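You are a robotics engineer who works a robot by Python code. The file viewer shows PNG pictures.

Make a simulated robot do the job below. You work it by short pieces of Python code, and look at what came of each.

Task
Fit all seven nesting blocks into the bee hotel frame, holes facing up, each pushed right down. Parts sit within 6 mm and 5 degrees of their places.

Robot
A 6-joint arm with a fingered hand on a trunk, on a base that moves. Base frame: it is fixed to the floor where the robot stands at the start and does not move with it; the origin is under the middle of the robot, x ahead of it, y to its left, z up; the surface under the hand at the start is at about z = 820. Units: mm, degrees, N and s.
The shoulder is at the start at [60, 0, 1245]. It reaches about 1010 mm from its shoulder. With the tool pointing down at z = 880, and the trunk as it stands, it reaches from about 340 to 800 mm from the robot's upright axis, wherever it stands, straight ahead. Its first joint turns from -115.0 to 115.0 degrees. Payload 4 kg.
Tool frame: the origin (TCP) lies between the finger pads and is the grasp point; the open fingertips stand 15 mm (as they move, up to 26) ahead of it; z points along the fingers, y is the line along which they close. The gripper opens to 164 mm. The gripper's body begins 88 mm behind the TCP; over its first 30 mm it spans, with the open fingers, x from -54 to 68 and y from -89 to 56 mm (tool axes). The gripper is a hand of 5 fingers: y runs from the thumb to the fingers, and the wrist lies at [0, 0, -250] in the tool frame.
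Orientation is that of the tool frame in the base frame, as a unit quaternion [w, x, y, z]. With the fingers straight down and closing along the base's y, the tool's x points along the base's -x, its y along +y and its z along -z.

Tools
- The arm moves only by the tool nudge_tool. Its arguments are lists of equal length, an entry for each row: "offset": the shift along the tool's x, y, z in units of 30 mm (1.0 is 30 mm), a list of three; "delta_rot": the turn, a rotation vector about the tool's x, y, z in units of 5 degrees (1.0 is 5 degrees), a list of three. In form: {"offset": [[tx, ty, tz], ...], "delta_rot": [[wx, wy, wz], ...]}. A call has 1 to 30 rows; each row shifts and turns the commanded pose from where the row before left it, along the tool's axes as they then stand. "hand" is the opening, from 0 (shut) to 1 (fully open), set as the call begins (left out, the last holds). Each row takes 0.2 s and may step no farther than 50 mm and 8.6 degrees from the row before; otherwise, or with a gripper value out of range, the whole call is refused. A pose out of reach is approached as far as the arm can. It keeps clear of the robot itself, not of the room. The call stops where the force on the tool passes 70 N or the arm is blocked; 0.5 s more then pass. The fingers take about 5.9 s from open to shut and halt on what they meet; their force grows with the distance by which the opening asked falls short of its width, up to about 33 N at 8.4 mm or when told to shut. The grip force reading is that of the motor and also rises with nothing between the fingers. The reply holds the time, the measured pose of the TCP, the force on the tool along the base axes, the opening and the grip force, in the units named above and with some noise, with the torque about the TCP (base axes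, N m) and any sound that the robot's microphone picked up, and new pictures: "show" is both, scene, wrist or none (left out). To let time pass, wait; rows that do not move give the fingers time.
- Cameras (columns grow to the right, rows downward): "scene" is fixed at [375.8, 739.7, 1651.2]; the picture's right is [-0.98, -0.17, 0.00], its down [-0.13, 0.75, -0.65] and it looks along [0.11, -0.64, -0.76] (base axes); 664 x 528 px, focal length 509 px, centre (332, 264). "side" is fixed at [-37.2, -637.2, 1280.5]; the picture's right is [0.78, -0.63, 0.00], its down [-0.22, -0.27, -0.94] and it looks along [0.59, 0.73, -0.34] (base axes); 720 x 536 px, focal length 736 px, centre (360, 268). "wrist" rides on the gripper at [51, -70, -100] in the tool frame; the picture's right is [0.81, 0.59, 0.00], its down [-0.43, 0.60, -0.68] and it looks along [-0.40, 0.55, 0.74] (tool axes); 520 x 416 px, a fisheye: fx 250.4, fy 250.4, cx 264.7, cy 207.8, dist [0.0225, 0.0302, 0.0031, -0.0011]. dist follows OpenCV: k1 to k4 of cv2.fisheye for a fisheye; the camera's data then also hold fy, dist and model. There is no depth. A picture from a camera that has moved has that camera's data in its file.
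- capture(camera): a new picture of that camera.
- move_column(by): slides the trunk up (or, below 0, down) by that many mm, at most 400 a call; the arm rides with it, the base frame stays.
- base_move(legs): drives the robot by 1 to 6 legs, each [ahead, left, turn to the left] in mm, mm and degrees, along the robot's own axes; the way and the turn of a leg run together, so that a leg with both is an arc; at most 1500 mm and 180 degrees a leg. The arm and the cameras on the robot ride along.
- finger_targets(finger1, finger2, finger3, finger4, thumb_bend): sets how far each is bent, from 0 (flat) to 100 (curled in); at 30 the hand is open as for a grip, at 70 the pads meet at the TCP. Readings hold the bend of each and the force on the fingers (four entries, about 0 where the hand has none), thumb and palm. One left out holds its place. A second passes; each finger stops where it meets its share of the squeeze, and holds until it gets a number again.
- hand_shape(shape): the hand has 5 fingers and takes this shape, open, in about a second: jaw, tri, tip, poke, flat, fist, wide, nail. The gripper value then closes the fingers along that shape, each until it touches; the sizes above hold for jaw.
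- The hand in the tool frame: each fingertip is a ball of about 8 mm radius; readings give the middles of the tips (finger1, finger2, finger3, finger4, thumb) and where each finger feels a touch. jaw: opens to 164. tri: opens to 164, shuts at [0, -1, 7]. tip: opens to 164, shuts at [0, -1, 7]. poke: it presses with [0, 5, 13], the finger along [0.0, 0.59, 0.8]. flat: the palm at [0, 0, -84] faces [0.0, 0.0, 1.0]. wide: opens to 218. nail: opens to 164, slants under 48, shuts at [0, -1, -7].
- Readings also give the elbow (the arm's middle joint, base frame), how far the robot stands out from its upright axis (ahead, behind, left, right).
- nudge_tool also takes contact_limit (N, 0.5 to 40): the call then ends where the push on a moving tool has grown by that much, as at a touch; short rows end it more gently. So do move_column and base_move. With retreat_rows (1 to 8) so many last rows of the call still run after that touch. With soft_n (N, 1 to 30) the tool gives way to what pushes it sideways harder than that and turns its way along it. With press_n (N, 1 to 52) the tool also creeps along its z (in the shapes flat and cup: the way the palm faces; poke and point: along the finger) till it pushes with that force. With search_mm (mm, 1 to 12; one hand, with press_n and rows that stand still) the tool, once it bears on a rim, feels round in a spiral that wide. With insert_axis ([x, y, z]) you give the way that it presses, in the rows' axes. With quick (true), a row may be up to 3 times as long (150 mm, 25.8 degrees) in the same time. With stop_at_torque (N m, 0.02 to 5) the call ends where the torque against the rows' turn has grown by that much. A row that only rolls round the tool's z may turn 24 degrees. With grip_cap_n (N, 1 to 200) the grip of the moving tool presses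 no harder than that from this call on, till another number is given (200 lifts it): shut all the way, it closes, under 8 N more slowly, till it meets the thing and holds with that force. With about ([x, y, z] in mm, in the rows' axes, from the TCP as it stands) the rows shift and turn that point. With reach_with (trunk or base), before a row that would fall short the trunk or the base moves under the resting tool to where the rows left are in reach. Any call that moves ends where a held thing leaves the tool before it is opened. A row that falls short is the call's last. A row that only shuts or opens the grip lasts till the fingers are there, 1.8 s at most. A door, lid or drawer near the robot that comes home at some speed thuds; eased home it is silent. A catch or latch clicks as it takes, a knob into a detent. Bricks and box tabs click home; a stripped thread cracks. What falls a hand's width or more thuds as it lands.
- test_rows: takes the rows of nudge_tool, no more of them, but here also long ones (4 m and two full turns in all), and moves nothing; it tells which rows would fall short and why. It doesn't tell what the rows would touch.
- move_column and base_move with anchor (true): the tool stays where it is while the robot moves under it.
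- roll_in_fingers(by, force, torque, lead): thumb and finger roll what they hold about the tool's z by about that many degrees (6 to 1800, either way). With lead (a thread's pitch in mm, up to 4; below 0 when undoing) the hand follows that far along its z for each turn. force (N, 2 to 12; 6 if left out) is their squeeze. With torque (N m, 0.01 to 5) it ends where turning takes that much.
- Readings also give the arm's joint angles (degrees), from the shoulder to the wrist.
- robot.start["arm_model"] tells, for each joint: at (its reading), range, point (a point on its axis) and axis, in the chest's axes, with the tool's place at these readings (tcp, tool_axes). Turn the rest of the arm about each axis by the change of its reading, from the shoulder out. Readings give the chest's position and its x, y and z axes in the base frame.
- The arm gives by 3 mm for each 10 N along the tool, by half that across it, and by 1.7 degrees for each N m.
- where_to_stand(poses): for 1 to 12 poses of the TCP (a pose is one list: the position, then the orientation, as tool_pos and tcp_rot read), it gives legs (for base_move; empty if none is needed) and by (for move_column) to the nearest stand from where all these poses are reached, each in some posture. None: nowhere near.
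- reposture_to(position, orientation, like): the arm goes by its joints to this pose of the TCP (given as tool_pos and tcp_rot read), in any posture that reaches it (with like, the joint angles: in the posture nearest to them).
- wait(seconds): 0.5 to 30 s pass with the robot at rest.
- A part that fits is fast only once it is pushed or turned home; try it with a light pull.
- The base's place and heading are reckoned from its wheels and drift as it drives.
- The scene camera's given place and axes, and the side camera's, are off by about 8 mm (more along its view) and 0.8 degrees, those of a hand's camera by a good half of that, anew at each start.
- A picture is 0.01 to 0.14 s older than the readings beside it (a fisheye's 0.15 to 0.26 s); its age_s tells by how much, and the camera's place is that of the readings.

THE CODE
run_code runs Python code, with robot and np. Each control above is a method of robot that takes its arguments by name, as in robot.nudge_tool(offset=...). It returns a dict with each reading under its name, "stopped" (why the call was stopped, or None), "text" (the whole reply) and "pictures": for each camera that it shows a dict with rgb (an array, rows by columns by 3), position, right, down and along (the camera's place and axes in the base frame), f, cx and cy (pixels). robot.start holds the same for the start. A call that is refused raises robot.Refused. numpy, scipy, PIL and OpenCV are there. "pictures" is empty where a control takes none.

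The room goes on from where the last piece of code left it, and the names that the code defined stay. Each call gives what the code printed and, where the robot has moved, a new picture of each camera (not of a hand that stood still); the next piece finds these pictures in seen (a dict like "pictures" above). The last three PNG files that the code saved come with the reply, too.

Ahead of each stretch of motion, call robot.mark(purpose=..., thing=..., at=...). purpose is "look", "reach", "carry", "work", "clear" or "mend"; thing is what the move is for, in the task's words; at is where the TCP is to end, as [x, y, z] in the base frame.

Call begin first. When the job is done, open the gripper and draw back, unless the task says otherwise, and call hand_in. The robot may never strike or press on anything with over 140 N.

Request:
begin()

```text
The code runs in /workdir/runs/start0.
t: 0.0
tool_pos: [432.5, -165.6, 1078.9]
tcp_rot: [0.0, 0.0, 1.0, 0.0]
force: [0.4, -0.1, -1.1]
moment: [0.0, 0.01, -0.02]
width: 163.8
finger_force: 0.0
shape: jaw
bend: [30.0, 30.0, 30.0, 30.0, 30.0]
finger forces: [0.0, 0.0, 0.1, 0.1, 0.0, 0.1]
fingertips: [[84.4, -28.2, 7.1], [52.9, 73.0, 7.1], [-53.0, 73.3, 7.3], [-85.3, -28.3, 6.7], [0.2, -89.8, 7.2]]
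joint angles: [24.0, 9.1, 0.0, 125.9, 0.0, 45.0, -114.0]
elbow: [146.6, -38.2, 1590.0]
trunk travel left (down, up): [-773.0, 217.0]
robot x, y, heading: [0.0, 1.4, -0.1]
stands out: [530.0, 308.0, 308.0, 308.0]
chest position: [1.0, 0.4, 1246.1]
chest axes: [[1.0, 0.0, -0.0009], [0.0, 1.0, -0.0003], [0.0009, 0.0003, 1.0]]
at 0 s; pictures: scene, wrist, side
```

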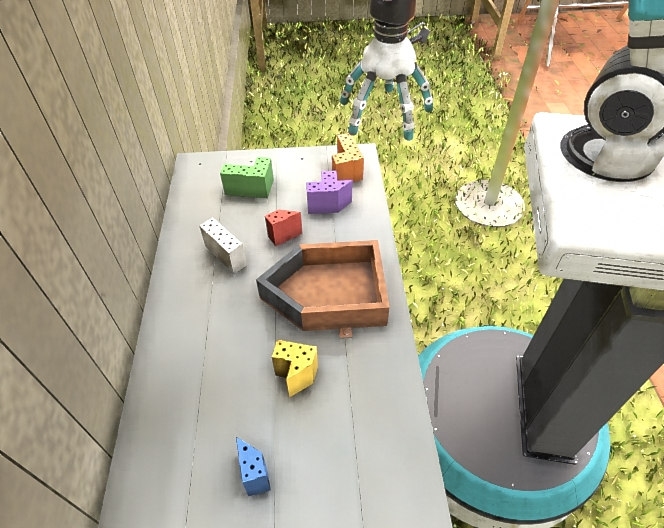

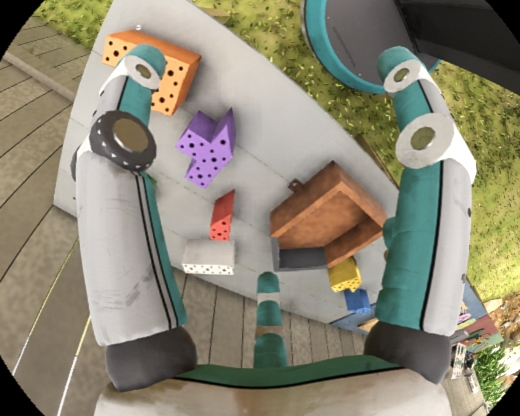

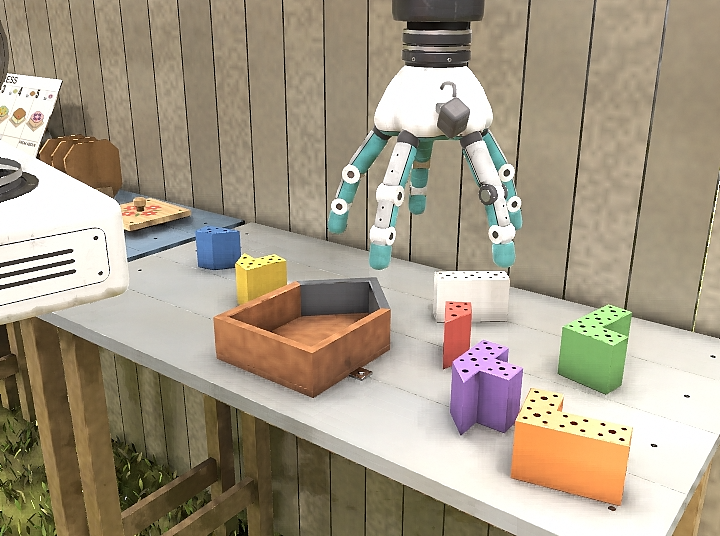

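```python
import cv2, numpy as np, pickle
from PIL import Image
S=robot.start
print(S.keys())
for k,v in S['pictures'].items():
    print(k,{a:(b if a!='rgb' else b.shape) for a,b in v.items()})
print(S['arm_model'])
P0=S['pictures']
def crop(p,box,s,name):
    im=Image.fromarray(p['rgb'] if isinstance(p,dict) else p).crop(box)
    im=im.resize((im.width*s,im.height*s),Image.BICUBIC); im.save(name)
crop(P0['scene'],(180,120,420,350),5,'a.png')
crop(P0['side'],(410,250,660,520),5,'b.png')
crop(P0['side'],(180,210,420,410),5,'c.png')
```

```text
dict_keys(['stopped', 'text', 't', 'tool_pos', 'tcp_rot', 'force', 'moment', 'width', 'finger_force', 'shape', 'bend', 'finger forces', 'fingertips', 'joint angles', 'elbow', 'trunk travel left (down, up)', 'robot x, y, heading', 'stands out', 'chest position', 'chest axes', 'pictures', 'arm_model'])
scene {'position': array([ 375.8,  739.7, 1651.2]), 'right': array([-0.9849, -0.1732,  0.    ]), 'down': array([-0.1318,  0.7495, -0.6487]), 'along': array([ 0.1124, -0.6389, -0.761 ]), 'f': 508.6, 'cx': 332.0, 'cy': 264.0, 'age_s': 0.079, 'rgb': (528, 664, 3)}
wrist {'position': array([ 382.9, -234.5, 1178. ]), 'right': array([-0.8093,  0.5874,  0.    ]), 'down': array([0.4321, 0.5953, 0.6774]), 'along': array([ 0.3979,  0.5482, -0.7357]), 'f': 250.4, 'cx': 264.7, 'cy': 207.8, 'fy': 250.4, 'dist': array([ 0.0225,  0.0302,  0.0031, -0.0011]), 'model': 'fisheye', 'age_s': 0.237, 'rgb': (416, 520, 3)}
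side {'position': array([ -37.2, -637.2, 1280.5]), 'right': array([ 0.7763, -0.6304,  0.    ]), 'down': array([-0.2174, -0.2677, -0.9387]), 'along': array([ 0.5918,  0.7286, -0.3448]), 'f': 736.3, 'cx': 360.0, 'cy': 268.0, 'age_s': 0.112, 'rgb': (536, 720, 3)}
{'at': [23.96, 9.07, 0.0, 125.92, -0.01, 45.01, -113.96], 'range': [[-112.0, 112.0], [-18.0, 155.0], [0.0, 0.0], [2.0, 147.0], [-164.0, 164.0], [-81.0, 81.0], [-172.0, 172.0]], 'point': [[59.0, -0.4, -99.6], [58.9, -0.4, 0.4], [74.1, -7.2, 104.9], [144.6, -38.7, 342.6], [253.5, -87.0, 278.8], [431.3, -165.9, 84.6], [431.3, -165.9, 14.6]], 'axis': [[0.0009, 0.0003, -1.0], [0.4061, 0.9138, 0.0006], [0.0, 0.0, 0.0], [0.4061, 0.9138, 0.0006], [0.6469, -0.287, -0.7066], [0.406, 0.9139, 0.0005], [0.0008, 0.0002, -1.0]], 'slides': [False, False, False, False, False, False, False], 'tcp': [431.5, -165.8, -165.4], 'tool_axes': [[-1.0, -0.0001, -0.0008], [-0.0001, 1.0, 0.0002], [0.0008, 0.0002, -1.0]]}
at 0 s; pictures: a.png, b.png, c.png
```

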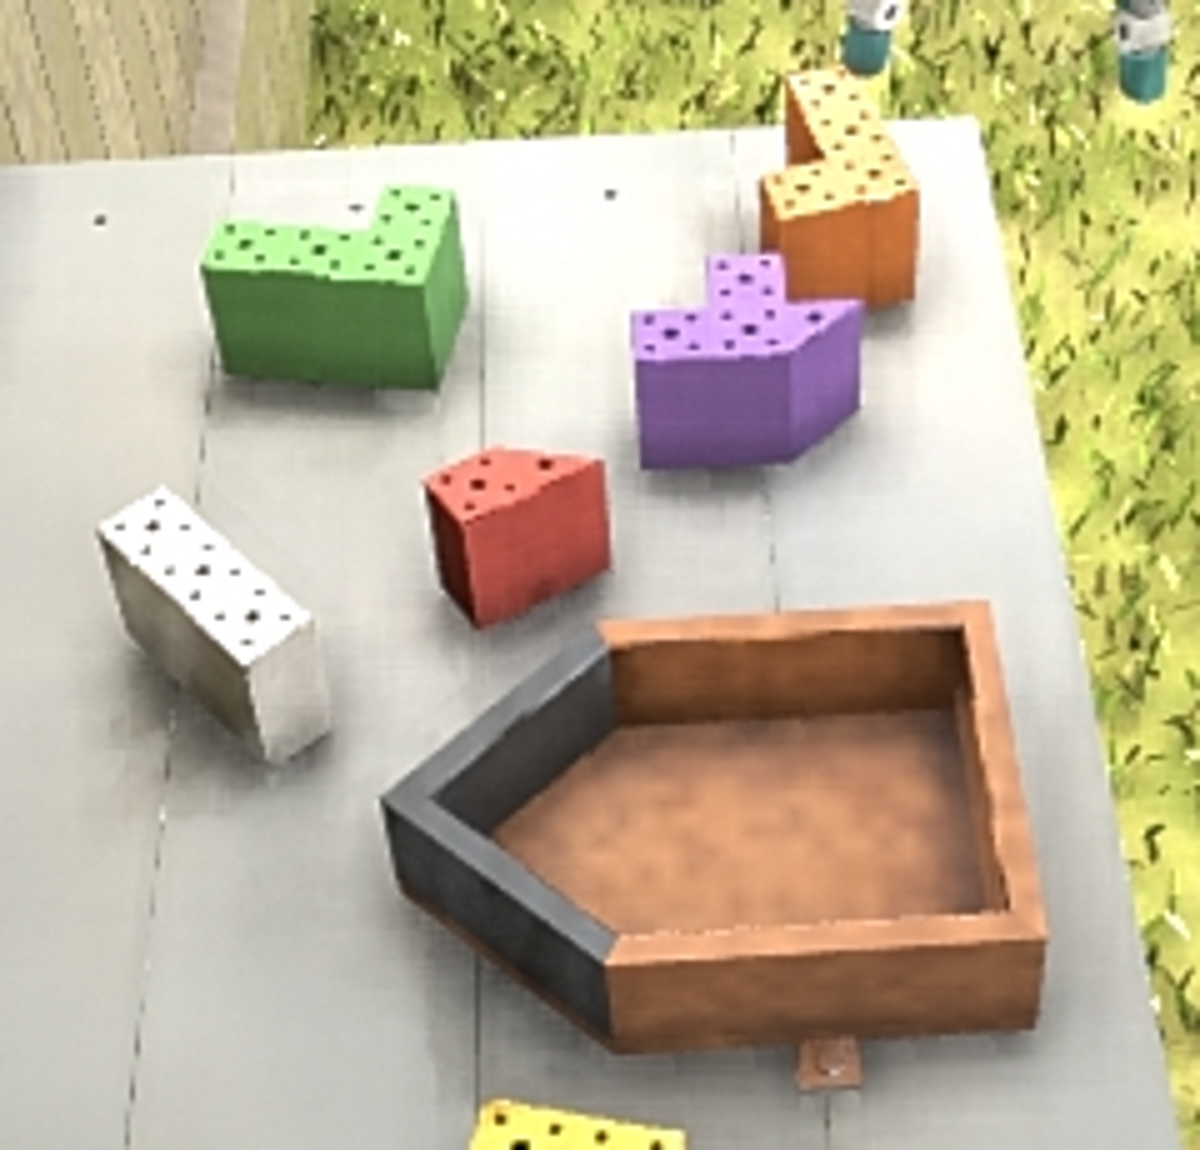

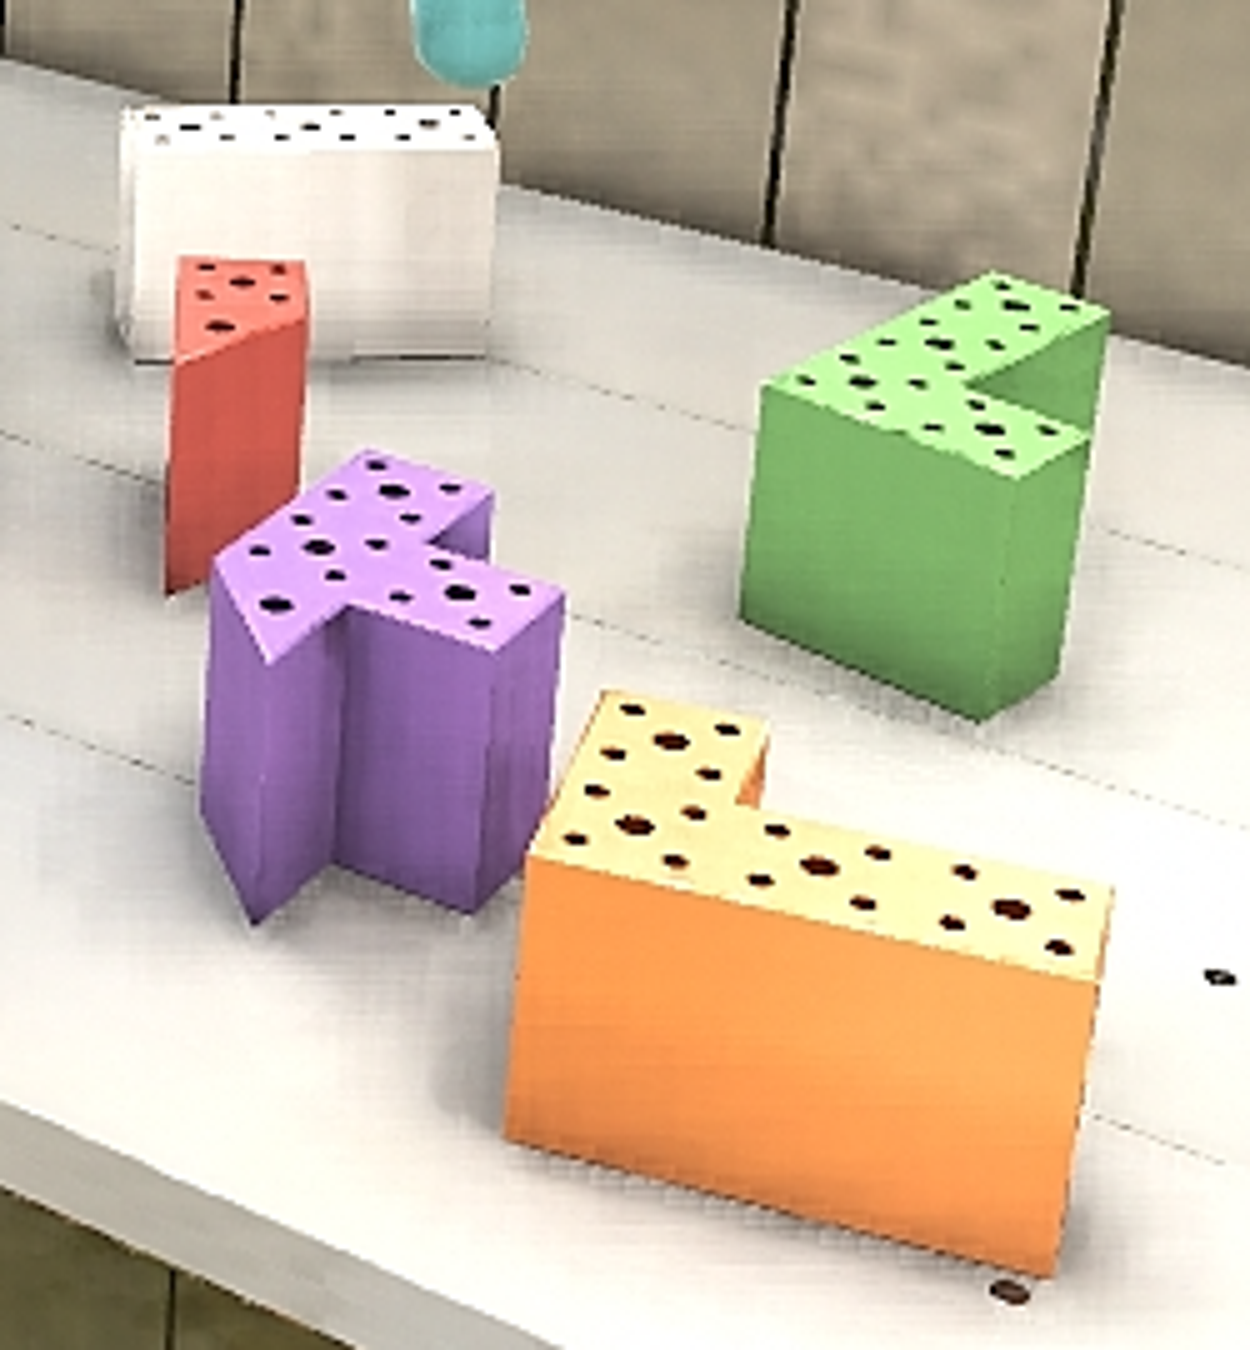

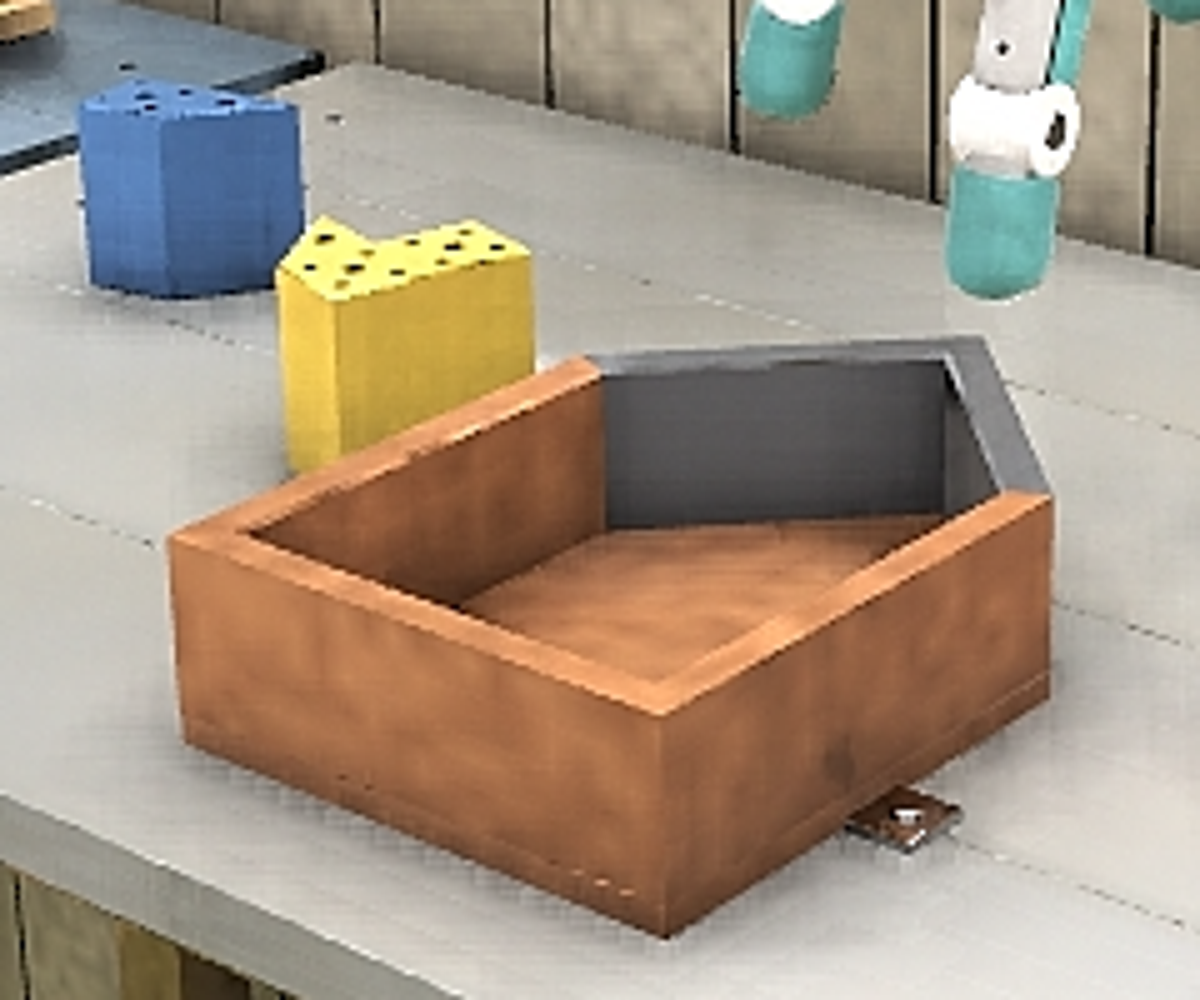

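```python
def grab(cam,n=6):
    ims=[];ps=[]
    for i in range(n):
        r=robot.capture(camera=cam)
        p=r['pictures'][cam]; ims.append(p['rgb'].astype(np.float32)); ps.append(p)
    q=dict(p); q['rgbf']=np.mean(ims,0); q['rgb']=np.clip(q['rgbf']+.5,0,255).astype(np.uint8)
    for k in ['position','right','down','along']:
        q[k]=np.mean([x[k] for x in ps],0)
    q['all']=ps; q['r']=r
    return q
A={c:grab(c,6) for c in ['scene','side','wrist']}
print(A['wrist']['r']['text'])
for p in A['wrist']['all']: print(p['position'],p['along'])
print(np.std([p['rgb'].astype(float) for p in A['scene']['all']],0).mean())
crop(A['scene'],(210,320,370,510),6,'a.png')
crop(A['wrist'],(90,10,290,290),5,'b.png')
crop(A['wrist'],(250,140,410,330),6,'c.png')
```

```text
taken
[ 382.9 -234.5 1178. ] [ 0.3979  0.5482 -0.7357]
[ 382.9 -234.5 1178. ] [ 0.3979  0.5482 -0.7357]
[ 382.9 -234.5 1178. ] [ 0.3979  0.5482 -0.7357]
[ 382.9 -234.5 1178. ] [ 0.3979  0.5482 -0.7357]
[ 382.9 -234.5 1178. ] [ 0.3979  0.5482 -0.7357]
[ 382.9 -234.5 1178. ] [ 0.3979  0.5482 -0.7357]
0.7126403244740502
at 0 s; pictures: a.png, b.png, c.png
```

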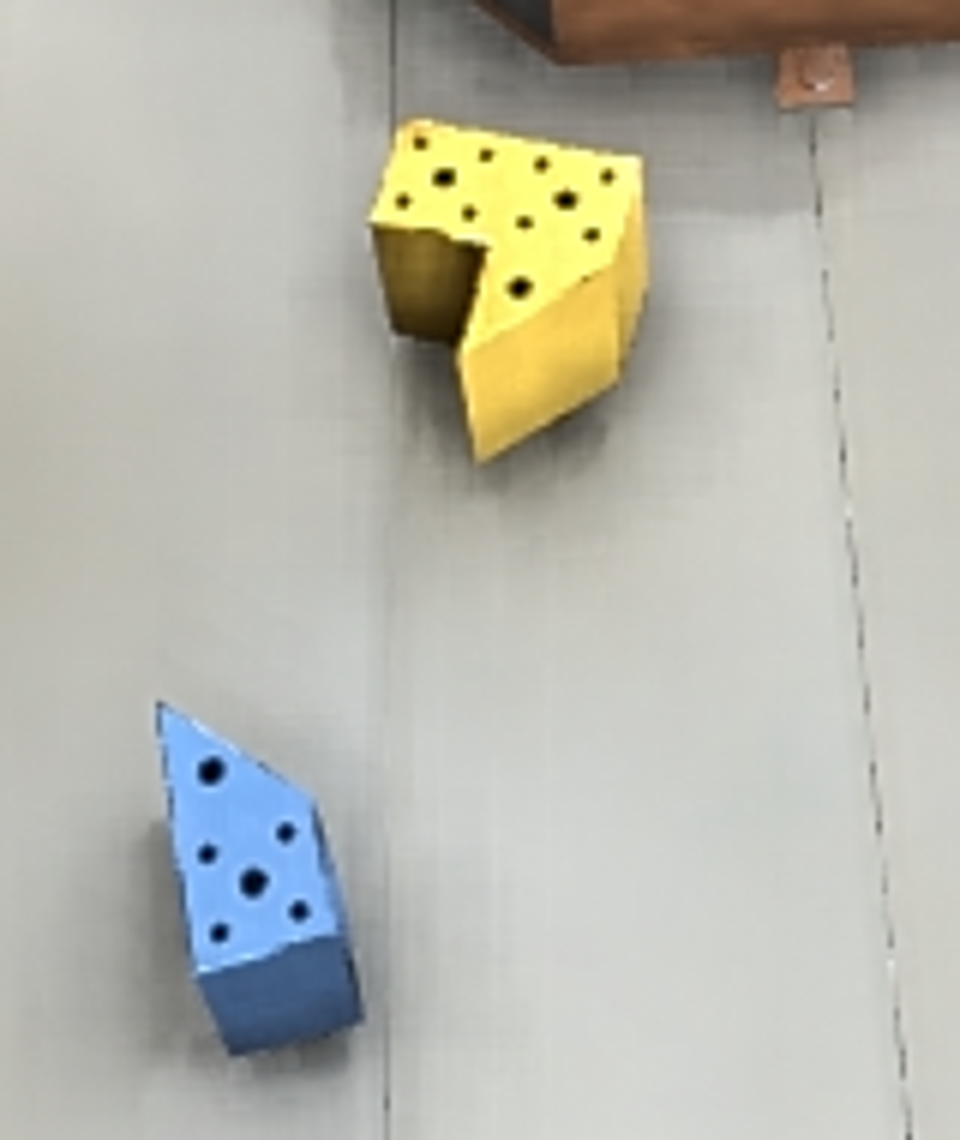

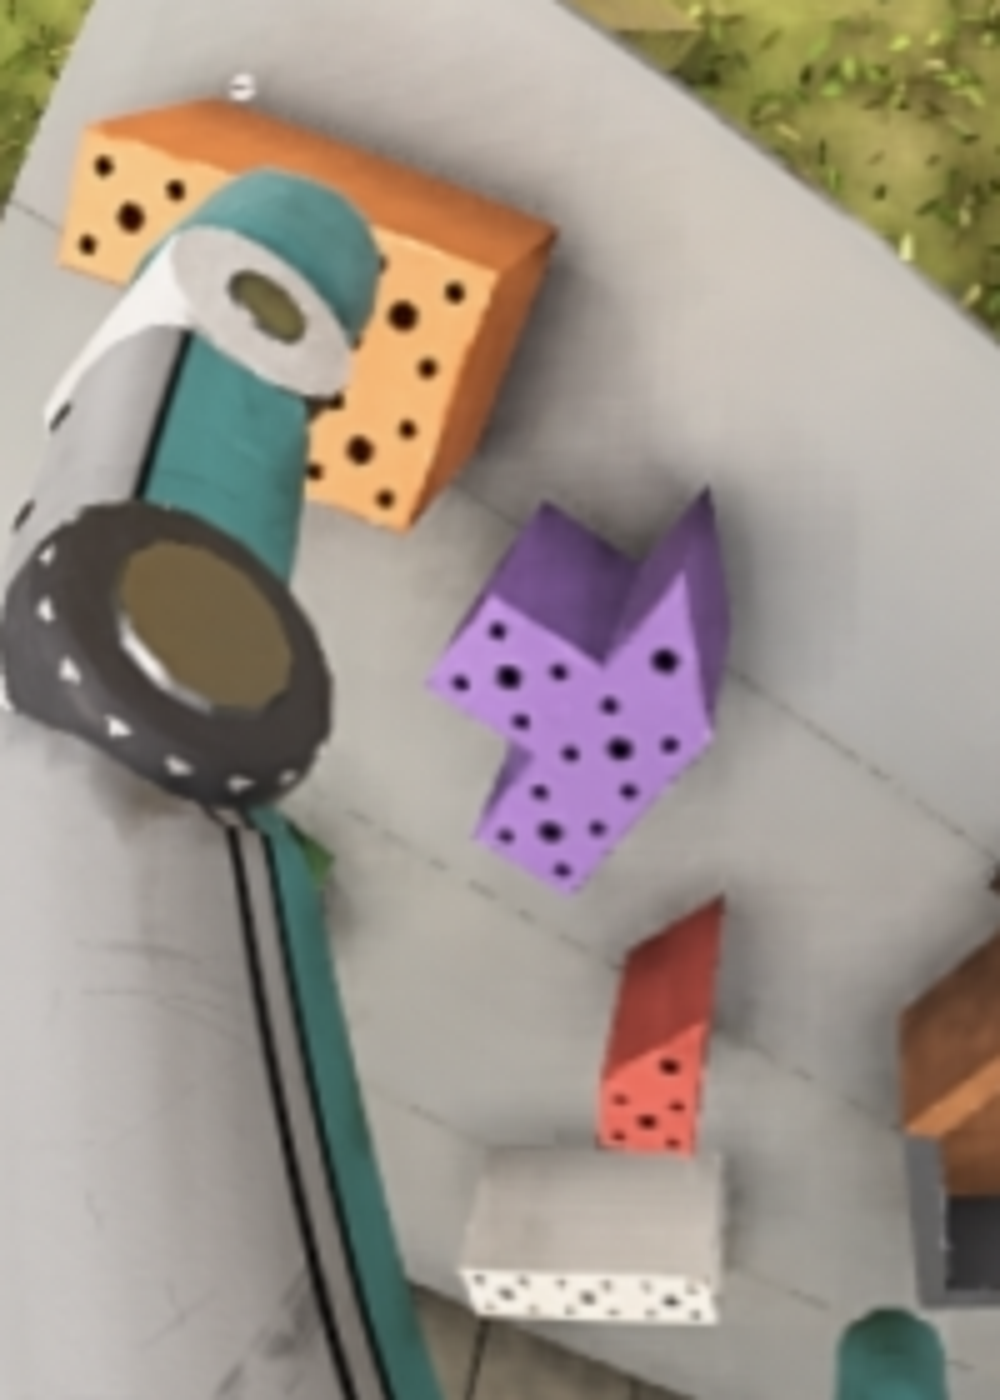

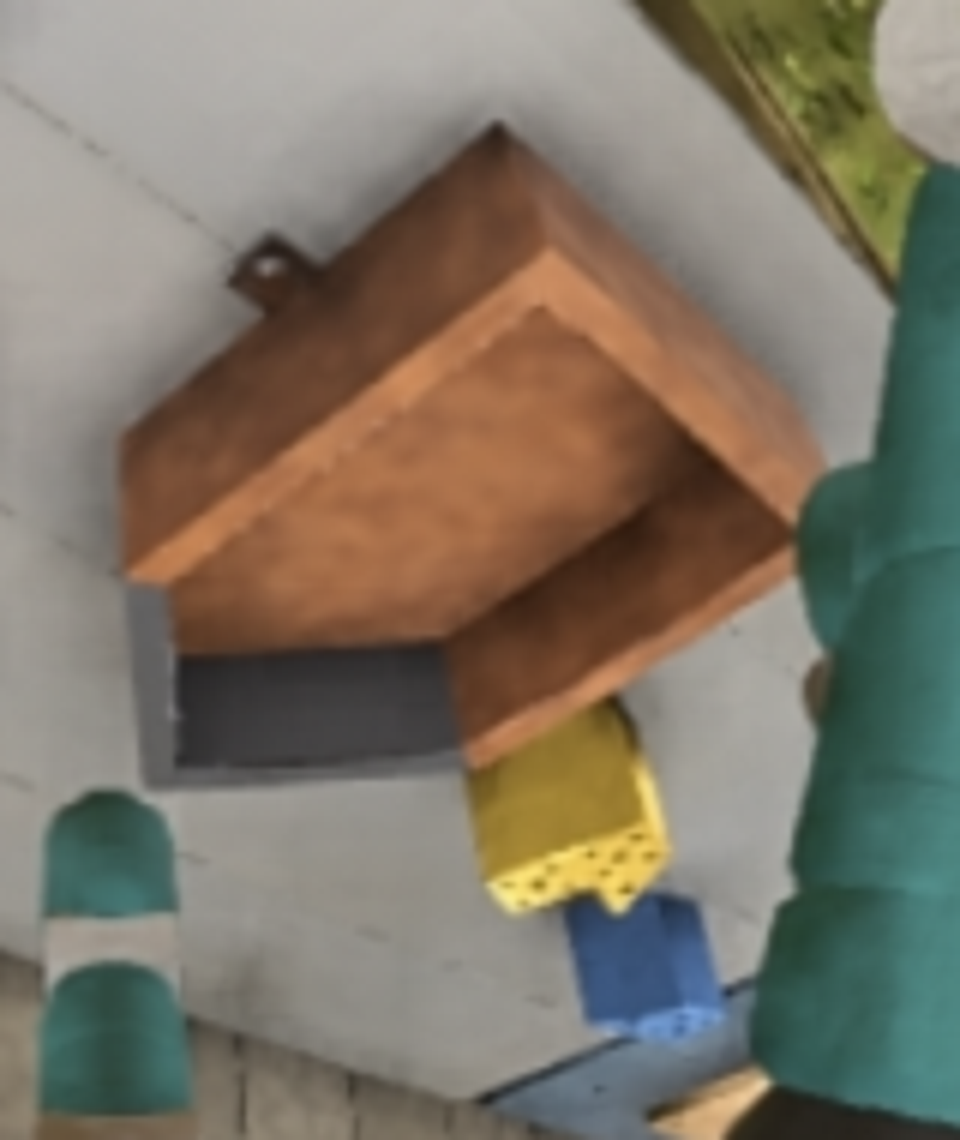

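```python
from scipy.spatial.transform import Rotation as Rot
from scipy.optimize import least_squares
np.set_printoptions(precision=2,suppress=True,linewidth=160)
def mkcam(p):
    R=np.array([p['right'],p['down'],p['along']]).T
    u,_,vt=np.linalg.svd(R); R=u@vt
    return dict(R=R,t=np.array(p['position'],float),f=p['f'],cx=p['cx'],cy=p['cy'],dist=p.get('dist') if p.get('model')=='fisheye' else None)
def proj(c,X):
    X=np.atleast_2d(X); q=(X-c['t'])@c['R']
    if c['dist'] is None:
        return np.c_[c['cx']+c['f']*q[:,0]/q[:,2],c['cy']+c['f']*q[:,1]/q[:,2]]
    r=np.hypot(q[:,0],q[:,1])+1e-12; th=np.arctan2(r,q[:,2]); k=c['dist']
    td=th*(1+k[0]*th**2+k[1]*th**4+k[2]*th**6+k[3]*th**8)
    return np.c_[c['cx']+c['f']*td*q[:,0]/r,c['cy']+c['f']*td*q[:,1]/r]
def ray(c,uv):
    uv=np.atleast_2d(uv).astype(float); x=(uv[:,0]-c['cx'])/c['f']; y=(uv[:,1]-c['cy'])/c['f']
    if c['dist'] is None: d=np.c_[x,y,np.ones_like(x)]
    else:
        td=np.hypot(x,y)+1e-12; th=td.copy(); k=c['dist']
        for i in range(20):
            th-= (th*(1+k[0]*th**2+k[1]*th**4+k[2]*th**6+k[3]*th**8)-td)/(1+3*k[0]*th**2+5*k[1]*th**4+7*k[2]*th**6+9*k[3]*th**8)
        d=np.c_[np.sin(th)*x/td,np.sin(th)*y/td,np.cos(th)]
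    d=d@c['R'].T
    return d/np.linalg.norm(d,axis=1)[:,None]
def onz(c,uv,z):
    d=ray(c,uv); return c['t']+d*((z-c['t'][2])/d[:,2])[:,None]
def tri(cs,uvs):
    M=np.zeros((3,3));b=np.zeros(3)
    for c,uv in zip(cs,uvs):
        d=ray(c,uv)[0]; Pm=np.eye(3)-np.outer(d,d); M+=Pm;b+=Pm@c['t']
    X=np.linalg.solve(M,b); return X,[np.linalg.norm(np.cross(ray(c,uv)[0],X-c['t'])) for c,uv in zip(cs,uvs)]
C0={k:mkcam(A[k]) for k in A}
sa=lambda x,y:(180+x/5,120+y/5); sb=lambda x,y:(210+x/6,320+y/6)
db=lambda x,y:(410+x/5,250+y/5); dc=lambda x,y:(180+x/5,210+y/5)
wb=lambda x,y:(90+x/5,10+y/5); wc=lambda x,y:(250+x/6,140+y/6)
for n,a,b in [('fr top outer near right',sa(990,600),dc(664,717)),('fr top outer near left',sa(1046,937),dc(168,538)),('apex',sa(381,800),dc(985,336)),('eave r',sa(597,622),dc(1054,495)),('eave l',sa(608,965),dc(582,356)),('bot near left',sa(1036,1028),dc(186,742)),
  ('purple tip',sa(865,300),db(269,663)),('purple tip bottom',sa(860,403),db(253,926)),('green',sa(425,284),db(760,384)),('green b',sa(437,389),db(741,620)),('blue tip',sb(157,702),dc(298,105))]:
    print(n,*tri([C0['scene'],C0['side']],[a,b]))
def rect(c,img,z,x0,x1,y0,y1,s):
    # top view: up=+x, left=+y
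    xs=x1-(np.arange(int((x1-x0)*s))+.5)/s; ys=y1-(np.arange(int((y1-y0)*s))+.5)/s
    X,Y=np.meshgrid(xs,ys,indexing='ij'); uv=proj(c,np.c_[X.ravel(),Y.ravel(),np.full(X.size,z)])-.5
    return cv2.remap(img,uv[:,0].reshape(X.shape).astype(np.float32),uv[:,1].reshape(X.shape).astype(np.float32),cv2.INTER_CUBIC)
Image.fromarray(rect(C0['scene'],A['scene']['rgb'],895,320,820,-350,560,1.6)).save('a.png')
```

```text
fr top outer near right [410.84   9.84 882.02] [np.float64(4.563380101899417), np.float64(4.563380101899534)]
fr top outer near left [370.48 177.76 882.39] [np.float64(4.1412684897658485), np.float64(4.141268489765959)]
apex [632.47 154.37 881.39] [np.float64(5.8556392774185335), np.float64(5.855639277418537)]
eave r [568.87  49.47 882.29] [np.float64(4.9508323452228575), np.float64(4.950832345222945)]
eave l [528.64 216.89 882.37] [np.float64(5.273222298351434), np.float64(5.273222298351299)]
bot near left [370.09 177.44 822.2 ] [np.float64(5.077544393871963), np.float64(5.0775443938719)]
purple tip [ 488.26 -161.79  889.26] [np.float64(4.288100784714007), np.float64(4.288100784714055)]
purple tip bottom [ 488.23 -162.14  824.31] [np.float64(3.4647140750092653), np.float64(3.4647140750092196)]
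green [ 690.61 -139.84  888.06] [np.float64(4.337813103037072), np.float64(4.337813103037084)]
green b [ 691.75 -140.82  821.48] [np.float64(4.069287478130092), np.float64(4.069287478130088)]
blue tip [577.17 464.92 891.09] [np.float64(5.6380354638993495), np.float64(5.638035463899402)]
at 0 s; pictures: a.png
```

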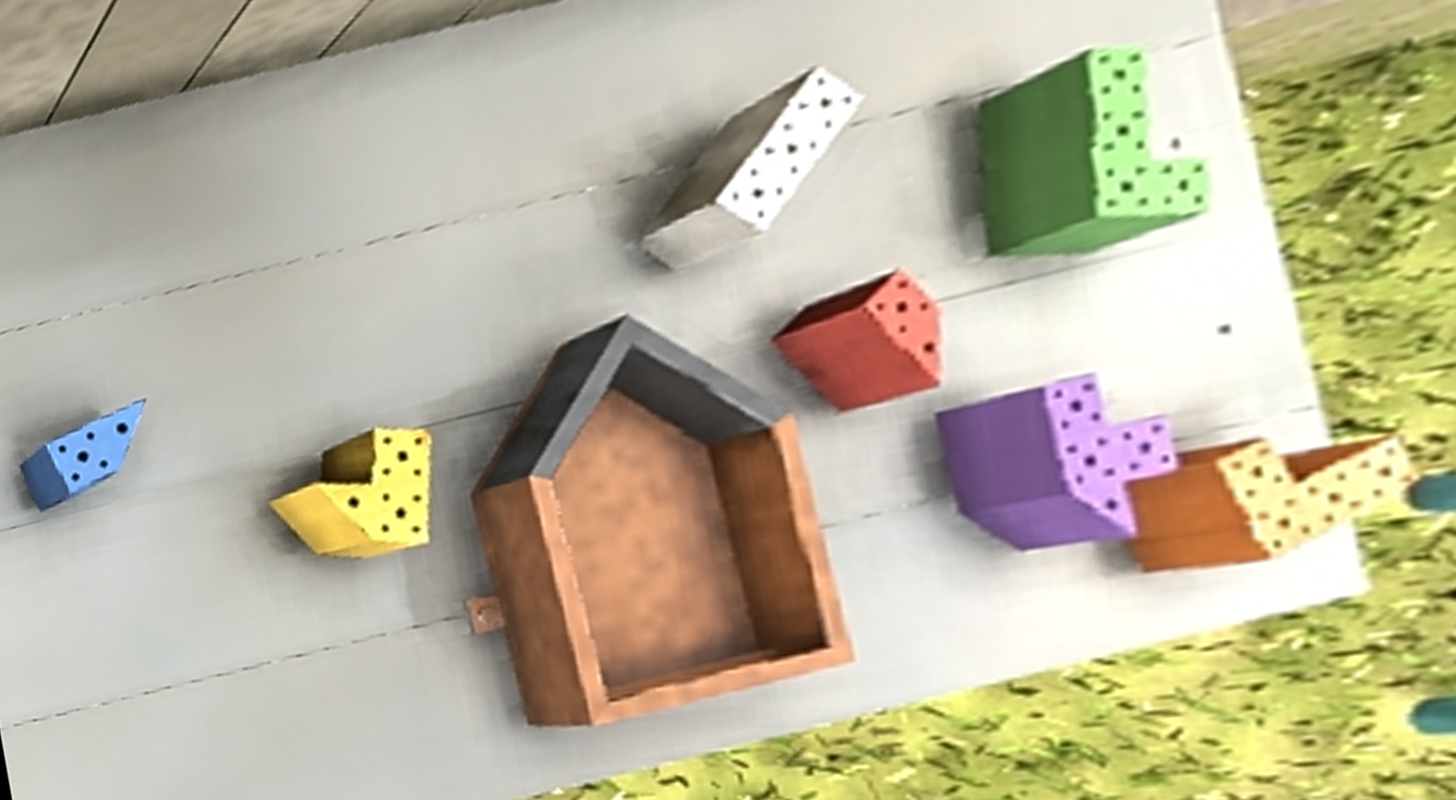

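```python
# shapes: full cells (by lower-left corner), half cells: (cell, right-angle corner direction), outline ccw
SH={
'green':dict(cells=[(0,0),(0,1),(0,2),(1,0)],half=[],out=[(0,0),(2,0),(2,1),(1,1),(1,3),(0,3)]),
'orange':dict(cells=[(0,0),(1,0),(2,0),(0,1)],half=[],out=[(0,0),(3,0),(3,1),(1,1),(1,2),(0,2)]),
'white':dict(cells=[(0,0),(1,0),(2,0)],half=[],out=[(0,0),(3,0),(3,1),(0,1)]),
'purple':dict(cells=[(0,0),(0,1),(1,0)],half=[((0,-1),(1,1))],out=[(0,0),(1,-1),(1,0),(2,0),(2,1),(1,1),(1,2),(0,2)]),
'yellow':dict(cells=[(0,0),(0,1)],half=[((-1,0),(1,1))],out=[(0,0),(1,0),(1,2),(0,2),(0,1),(-1,1)]),
'red':dict(cells=[(0,0)],half=[((0,1),(1,-1))],out=[(0,0),(1,0),(1,2),(0,1)]),
'blue':dict(cells=[(0,0)],half=[((0,1),(-1,-1))],out=[(0,0),(1,0),(1,1),(0,2)]),
}
NAMES=list(SH)
house={((i,j),None) for i in range(4) for j in range(4)}|{((1,4),None),((2,4),None),((0,4),(1,-1)),((1,5),(1,-1)),((3,4),(-1,-1)),((2,5),(-1,-1))}
def r90(p,k):
    x,y=p
    for _ in range(k%4): x,y=-y,x
    return (x,y)
def placements(n):
    out=[];seenp=set()
    for k in range(4):
        its=[(r90((c[0]+.5,c[1]+.5),k),None) for c in SH[n]['cells']]+[(r90((c[0]+.5,c[1]+.5),k),r90(d,k)) for c,d in SH[n]['half']]
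        for tx in range(-2,8):
            for ty in range(-2,9):
                s=frozenset(((int(np.floor(c[0]+tx)),int(np.floor(c[1]+ty))),d) for c,d in its)
                if s<=house and s not in seenp: seenp.add(s); out.append((k,tx,ty,s))
    return out
PL={n:placements(n) for n in NAMES}
SOL=[]
def rec(i,used,cur):
    if i==7: SOL.append(dict(cur)); return
    n=NAMES[::-1][i]
    for p in PL[n]:
        if not(p[3]&used): rec(i+1,used|p[3],cur+[(n,p)])
rec(0,frozenset(),[])
print(len(SOL))
for s in SOL:
    g=[['.']*4 for _ in range(6)]
    for n,p in s.items():
        for (c,d) in p[3]: g[c[1]][c[0]]=n[0].upper() if d is None else n[0]
    print('\n'.join(' '.join(r) for r in g[::-1]),{n:p[:3] for n,p in s.items()},'\n')
```

```text
1
. r b .
y R B p
Y Y P P
G G G P
G O O O
W W W O {'blue': (0, 2, 4), 'red': (0, 1, 4), 'yellow': (3, 0, 4), 'purple': (2, 4, 4), 'white': (0, 0, 0), 'orange': (2, 4, 2), 'green': (3, 0, 3)}
at 0 s; pictures: none, as the robot has not moved
```

```python
def R2(a): return np.array([[np.cos(a),-np.sin(a)],[np.sin(a),np.cos(a)]])
def inset(poly,d):
    poly=np.array(poly,float); n=len(poly); out=[]
    for i in range(n):
        a,b,c=poly[i-1],poly[i],poly[(i+1)%n]
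        e1=(b-a)/np.linalg.norm(b-a); e2=(c-b)/np.linalg.norm(c-b)
        n1=np.array([-e1[1],e1[0]]); n2=np.array([-e2[1],e2[0]])
        out.append(b+d*(n1+n2)/(1+n1@n2))
    return np.array(out)
HOUSE=np.array([(0,0),(4,0),(4,4),(2,6),(0,4)],float)
for n in NAMES:
    o=np.array(SH[n]['out'],float); SH[n]['o']=o; SH[n]['oi']=inset(o,1)-o
HI=inset(HOUSE,1)-HOUSE
# manual corner observations: (cam, object, vertex, level, uv)
OB=[]
def add(cam,f,obj,lev,d):
    for i,xy in d.items(): OB.append((cam,obj,i,lev,f(*xy)))
add('scene',sa,'green','t',{0:(425,284),1:(455,190),2:(383,186),3:(367,232),4:(220,222),5:(201,266)})
add('scene',sa,'green','b',{0:(437,389),5:(224,374),1:(468,295)})
add('side',db,'green','t',{0:(760,384),1:(1018,479),2:(1090,436),3:(965,386),4:(1110,313),5:(993,270)})
add('side',db,'green','b',{0:(741,620),1:(982,724),2:(1057,674)})
add('scene',sa,'orange','t',{0:(919,188),2:(786,77),3:(824,157),4:(761,178),5:(781,221)})
add('scene',sa,'orange','b',{0:(914,298)})
add('side',db,'orange','t',{0:(528,853),1:(1101,981),2:(1113,886),3:(735,805),4:(769,720),5:(604,688)})
add('side',db,'orange','b',{0:(504,1139),1:(1053,1278)})
add('wrist',wb,'orange','t',{0:(497,274),1:(85,130),2:(58,263),5:(408,532)})
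add('wrist',wb,'orange','b',{0:(558,232),1:(205,99)})
add('scene',sa,'purple','t',{0:(790,353),1:(865,300),2:(785,303),3:(780,254),4:(707,256),5:(708,308),6:(631,313),7:(636,361)})
add('scene',sa,'purple','b',{0:(791,461),1:(860,403),7:(642,469)})
add('side',db,'purple','t',{0:(214,556),1:(269,663),2:(347,604),3:(495,652),4:(566,593),5:(425,543),6:(494,491),7:(362,447)})
add('side',db,'purple','b',{0:(200,812),1:(253,926),2:(334,864),3:(472,915)})
add('wrist',wb,'purple','t',{0:(712,737),1:(684,570),2:(604,665),3:(494,595),4:(425,685),5:(532,752),6:(473,836),7:(572,897)})
add('wrist',wb,'purple','b',{1:(708,485),3:(545,501)})
add('scene',sa,'white','t',{0:(314,618),1:(163,485),2:(97,530),3:(246,665)})
add('scene',sa,'white','b',{0:(330,728),3:(270,765)})
add('side',db,'white','t',{0:(135,152),1:(499,148),2:(473,104),3:(122,107)})
add('side',db,'white','b',{0:(134,362),1:(487,355)})
add('wrist',wb,'white','t',{0:(714,1274),1:(461,1267),2:(476,1316),3:(718,1323)})
add('scene',sa,'red','t',{0:(423,482),1:(467,522),2:(605,459),3:(494,446)})
add('scene',sa,'red','b',{1:(478,629),2:(611,567)})
add('side',db,'red','t',{0:(305,262),1:(180,256),2:(175,364),3:(309,313)})
add('side',db,'red','b',{2:(166,597)})
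add('wrist',wb,'red','t',{0:(597,1146),1:(694,1156),2:(704,1020),3:(602,1082)})
add('wrist',wb,'red','b',{2:(724,893),3:(628,951)})
add('scene',sb,'yellow','t',{0:(615,262),1:(641,157),2:(402,119),3:(371,221),4:(490,243),5:(458,353)})
add('scene',sb,'yellow','b',{0:(619,380),5:(478,465),3:(394,333)})
add('side',dc,'yellow','t',{0:(275,267),1:(333,301),2:(532,253),3:(470,220),4:(375,241),5:(323,213)})
add('wrist',wc,'yellow','t',{1:(646,820),2:(486,882),3:(510,916),5:(620,914)})
add('scene',sb,'blue','t',{0:(197,975),1:(335,935),2:(313,802),3:(157,702)})
add('scene',sb,'blue','b',{0:(232,1056),1:(364,1020)})
add('side',dc,'blue','t',{1:(79,104),2:(160,121),3:(298,105),0:(133,80)})
add('side',dc,'blue','b',{1:(91,284),2:(168,299)})
add('scene',sa,'F','ot',{0:(1046,937),1:(990,600),2:(597,622),3:(381,800),4:(608,965)})
add('scene',sa,'F','it',{0:(1009,910),1:(964,626),2:(610,645),3:(432,797),4:(619,936)})
add('scene',sa,'F','ob',{0:(1036,1028),4:(612,1054),3:(402,895)})
add('scene',sa,'F','ib',{1:(954,708),2:(615,727)})
add('side',dc,'F','ot',{0:(168,538),1:(664,717),2:(1054,495),3:(985,336),4:(582,356)})
add('side',dc,'F','it',{0:(240,532),1:(664,683),2:(1000,490),3:(946,357),4:(603,377)})
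add('side',dc,'F','ob',{0:(186,742),1:(667,940),2:(1049,695)})
add('side',dc,'F','ib',{4:(606,532),3:(944,514)})
add('wrist',wc,'F','ot',{1:(551,246),2:(126,578),3:(143,788),4:(473,770)})
add('wrist',wc,'F','it',{1:(543,303),2:(167,585),3:(177,767),4:(465,752),0:(795,532)})
add('wrist',wc,'F','ob',{1:(499,120),2:(120,438)})
add('wrist',wc,'F','ib',{4:(443,640)})
G=dict(p=36.,s=.7,H=66.,zt=820.,FH=60.,fl=8.,cl=1.5,w=12.)
POSE={'F':[385,168,np.radians(-76.3)]}
for n in NAMES:
    ob=[o for o in OB if o[0]=='scene' and o[1]==n and o[3]=='t']
    W=onz(C0['scene'],[o[4] for o in ob],885)[:,:2]; L=SH[n]['o'][[o[2] for o in ob]]*36
    a=W-W.mean(0); b=L-L.mean(0); th=np.arctan2((b[:,0]*a[:,1]-b[:,1]*a[:,0]).sum(),(a*b).sum())
    POSE[n]=[*(W.mean(0)-R2(th)@L.mean(0)),th]
def verts(obj,lev,G,pose):
    if obj=='F':
        L=HOUSE*G['p']-HI*(G['cl']+(G['w'] if lev[0]=='o' else 0)); z=G['zt']+(G['FH'] if lev[1]=='t' else (G['fl'] if lev[0]=='i' else 0))
    else:
        L=SH[obj]['o']*G['p']+SH[obj]['oi']*G['s']; z=G['zt']+(G['H'] if lev=='t' else 0)
    return np.c_[L@R2(pose[2]).T+pose[:2],np.full(len(L),z)]
def adj(c,d):
    q=dict(c); q['t']=c['t']+c['R']@d[:3]; q['R']=c['R']@Rot.from_rotvec(np.radians(d[3:6])).as_matrix(); return q
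GK=list(G); OK_=list(POSE); CK=['scene','side','wrist']
def unpack(x):
    g=dict(zip(GK,x[:8])); ps={k:x[8+3*i:11+3*i] for i,k in enumerate(OK_)}; d={k:x[32+6*i:38+6*i] for i,k in enumerate(CK)}
    return g,ps,d
def res(x):
    g,ps,d=unpack(x); cs={k:adj(C0[k],d[k]) for k in CK}; r=[]
    for cam,obj,i,lev,uv in OB: r+=list((proj(cs[cam],verts(obj,lev,g,ps[obj])[i])[0]-uv)/.4)
    for k in CK:
        s=.55 if k=='wrist' else 1
        r+=list(d[k]/(np.array([5,5,8,.5,.5,.5])*s))
    r.append((g['zt']-820)/3)
    return np.array(r)
x0=np.r_[[G[k] for k in GK],np.concatenate([POSE[k] for k in OK_]),np.zeros(18)]
sol=least_squares(res,x0,loss='soft_l1')
G,POSE,D=unpack(sol.x); print({k:round(v,2) for k,v in G.items()}); print(D)
for k,v in POSE.items(): print(k,v[:2],np.degrees(v[2]))
r=sol.fun[:2*len(OB)].reshape(-1,2)*.4; print(r.std(0))
for o,e in zip(OB,r):
    if np.hypot(*e)>1: print(o,e)
print(np.sqrt(np.diag(np.linalg.inv(sol.jac.T@sol.jac))))
```

```text
{'p': np.float64(36.09), 's': np.float64(0.66), 'H': np.float64(67.35), 'zt': np.float64(819.54), 'FH': np.float64(59.85), 'fl': np.float64(8.29), 'cl': np.float64(0.34), 'w': np.float64(13.27)}
{'scene': array([ 0.37, -1.25, -1.15, -0.03, -0.48,  0.47]), 'side': array([-2.37, -3.07,  1.  , -0.34,  0.06, -0.06]), 'wrist': array([-0.58, -0.61,  0.9 , -0.02,  0.42,  0.11])}
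F [390.77 169.11] -76.19545440236402
green [ 696.31 -138.06] -87.6295847866899
orange [ 477.82 -243.52] -63.029903663393135
white [685.85  74.71] -36.746321730167274
purple [ 519.51 -116.81] -76.68904335446837
yellow [491.2 324.3] -91.86843884104708
red [664.66 -12.76] 134.4970003729561
blue [553.4  530.51] -155.25749771870719
[0.42 0.4 ]
('scene', 'orange', 3, 't', (344.8, 151.4)) [0.88 0.77]
('wrist', 'orange', 1, 'b', (131.0, 29.8)) [1.33 0.2 ]
('scene', 'purple', 1, 'b', (352.0, 200.6)) [-0.11  1.12]
('wrist', 'purple', 3, 't', (188.8, 129.0)) [-0.87 -0.68]
('scene', 'white', 0, 'b', (246.0, 265.6)) [ 1.32 -0.46]
('wrist', 'white', 0, 't', (232.8, 264.8)) [-0.74  0.84]
('scene', 'F', 3, 'ob', (260.4, 299.0)) [-0.5  -1.17]
('side', 'F', 1, 'it', (312.8, 346.6)) [-1.71 -0.18]
('wrist', 'F', 0, 'it', (382.5, 228.66666666666669)) [1.61 0.75]
[0.24 0.11 0.42 2.38 0.46 0.49 0.35 0.27 2.75 3.11 0.   3.16 3.14 0.01 2.67 2.92 0.   3.16 3.29 0.01 2.69 2.84 0.   3.02 3.68 0.01 3.05 3.12 0.01 3.53 4.55
 0.01 3.93 3.34 6.23 0.11 0.16 0.18 3.33 2.28 5.   0.06 0.2  0.09 2.4  2.32 2.94 0.11 0.19 0.17]
at 0 s; pictures: none, as the robot has not moved
```

```python
CA={k:adj(C0[k],D[k]) for k in CK}
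def T4(R,t):
    T=np.eye(4);T[:3,:3]=R;T[:3,3]=t;return T
def Rz(a): return Rot.from_rotvec([0,0,a]).as_matrix()
def Tpose(pose,z): return T4(Rz(pose[2]),[pose[0],pose[1],z])
def ap(T,X): return np.atleast_2d(X)@T[:3,:3].T+T[:3,3]
def rectT(c,img,T,a0,a1,b0,b1,s):
    aa=a0+(np.arange(int((a1-a0)*s))+.5)/s; bb=b1-(np.arange(int((b1-b0)*s))+.5)/s
    Aa,Bb=np.meshgrid(aa,bb); uv=proj(c,ap(T,np.c_[Aa.ravel(),Bb.ravel(),np.zeros(Aa.size)]))-.5
    return cv2.remap(img,uv[:,0].reshape(Aa.shape).astype(np.float32),uv[:,1].reshape(Aa.shape).astype(np.float32),cv2.INTER_CUBIC)
rows=[]
for cam in CK:
    rows.append(np.hstack([rectT(CA[cam],A[cam]['rgb'],Tpose(POSE[n],G['zt']+G['H']),SH[n]['o'][:,0].min()*36-6,SH[n]['o'][:,0].max()*36+6,SH[n]['o'][:,1].min()*36-6,SH[n]['o'][:,1].min()*36+114,3) for n in NAMES]))
Image.fromarray(np.vstack(rows)).save('a.png')
print('table corners',onz(CA['scene'],[(177,153),(375,143),(100,527),(453,527)],820))
print('fence foot',onz(CA['scene'],[(222,145),(243,30)],0), onz(CA['scene'],[(222,145),(243,30)],150))
r=robot.wait(seconds=0.5); print(r['text'])
```

```text
table corners [[ 980.54 -272.25  820.  ]
 [ 466.8  -398.06  820.  ]
 [ 761.51  609.67  820.  ]
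 [ 240.72  519.98  820.  ]]
fence foot [[ 1362.41 -1372.3     -0.  ]
 [ 1629.76 -2676.22     0.  ]] [[ 1272.84 -1180.66   150.  ]
 [ 1515.93 -2366.25   150.  ]]
t: 0.5
tool_pos: [432.4, -165.4, 1079.2]
tcp_rot: [0.0, 0.0, 1.0, 0.0]
force: [0.0, 0.2, -0.5]
mean force: [0.01, 0.0, 0.1]
moment: [-0.02, 0.01, -0.02]
width: 163.8
finger_force: 0.1
shape: jaw
bend: [30.0, 30.0, 30.0, 30.0, 30.0]
finger forces: [0.0, 0.1, 0.1, 0.0, 0.0, 0.0]
fingertips: [[84.4, -28.2, 7.1], [52.9, 73.0, 7.1], [-53.0, 73.3, 7.3], [-85.3, -28.3, 6.7], [0.2, -89.8, 7.2]]
joint angles: [23.9, 9.0, 0.0, 125.9, -0.1, 45.1, -113.9]
elbow: [146.6, -38.2, 1590.0]
trunk travel left (down, up): [-773.0, 217.0]
robot x, y, heading: [0.0, 1.4, -0.1]
stands out: [530.0, 308.0, 308.0, 308.0]
chest position: [1.0, 0.4, 1246.1]
chest axes: [[1.0, 0.0, -0.0009], [0.0, 1.0, -0.0003], [0.0009, 0.0003, 1.0]]
at 1 s; pictures: scene, wrist, side, a.png
```

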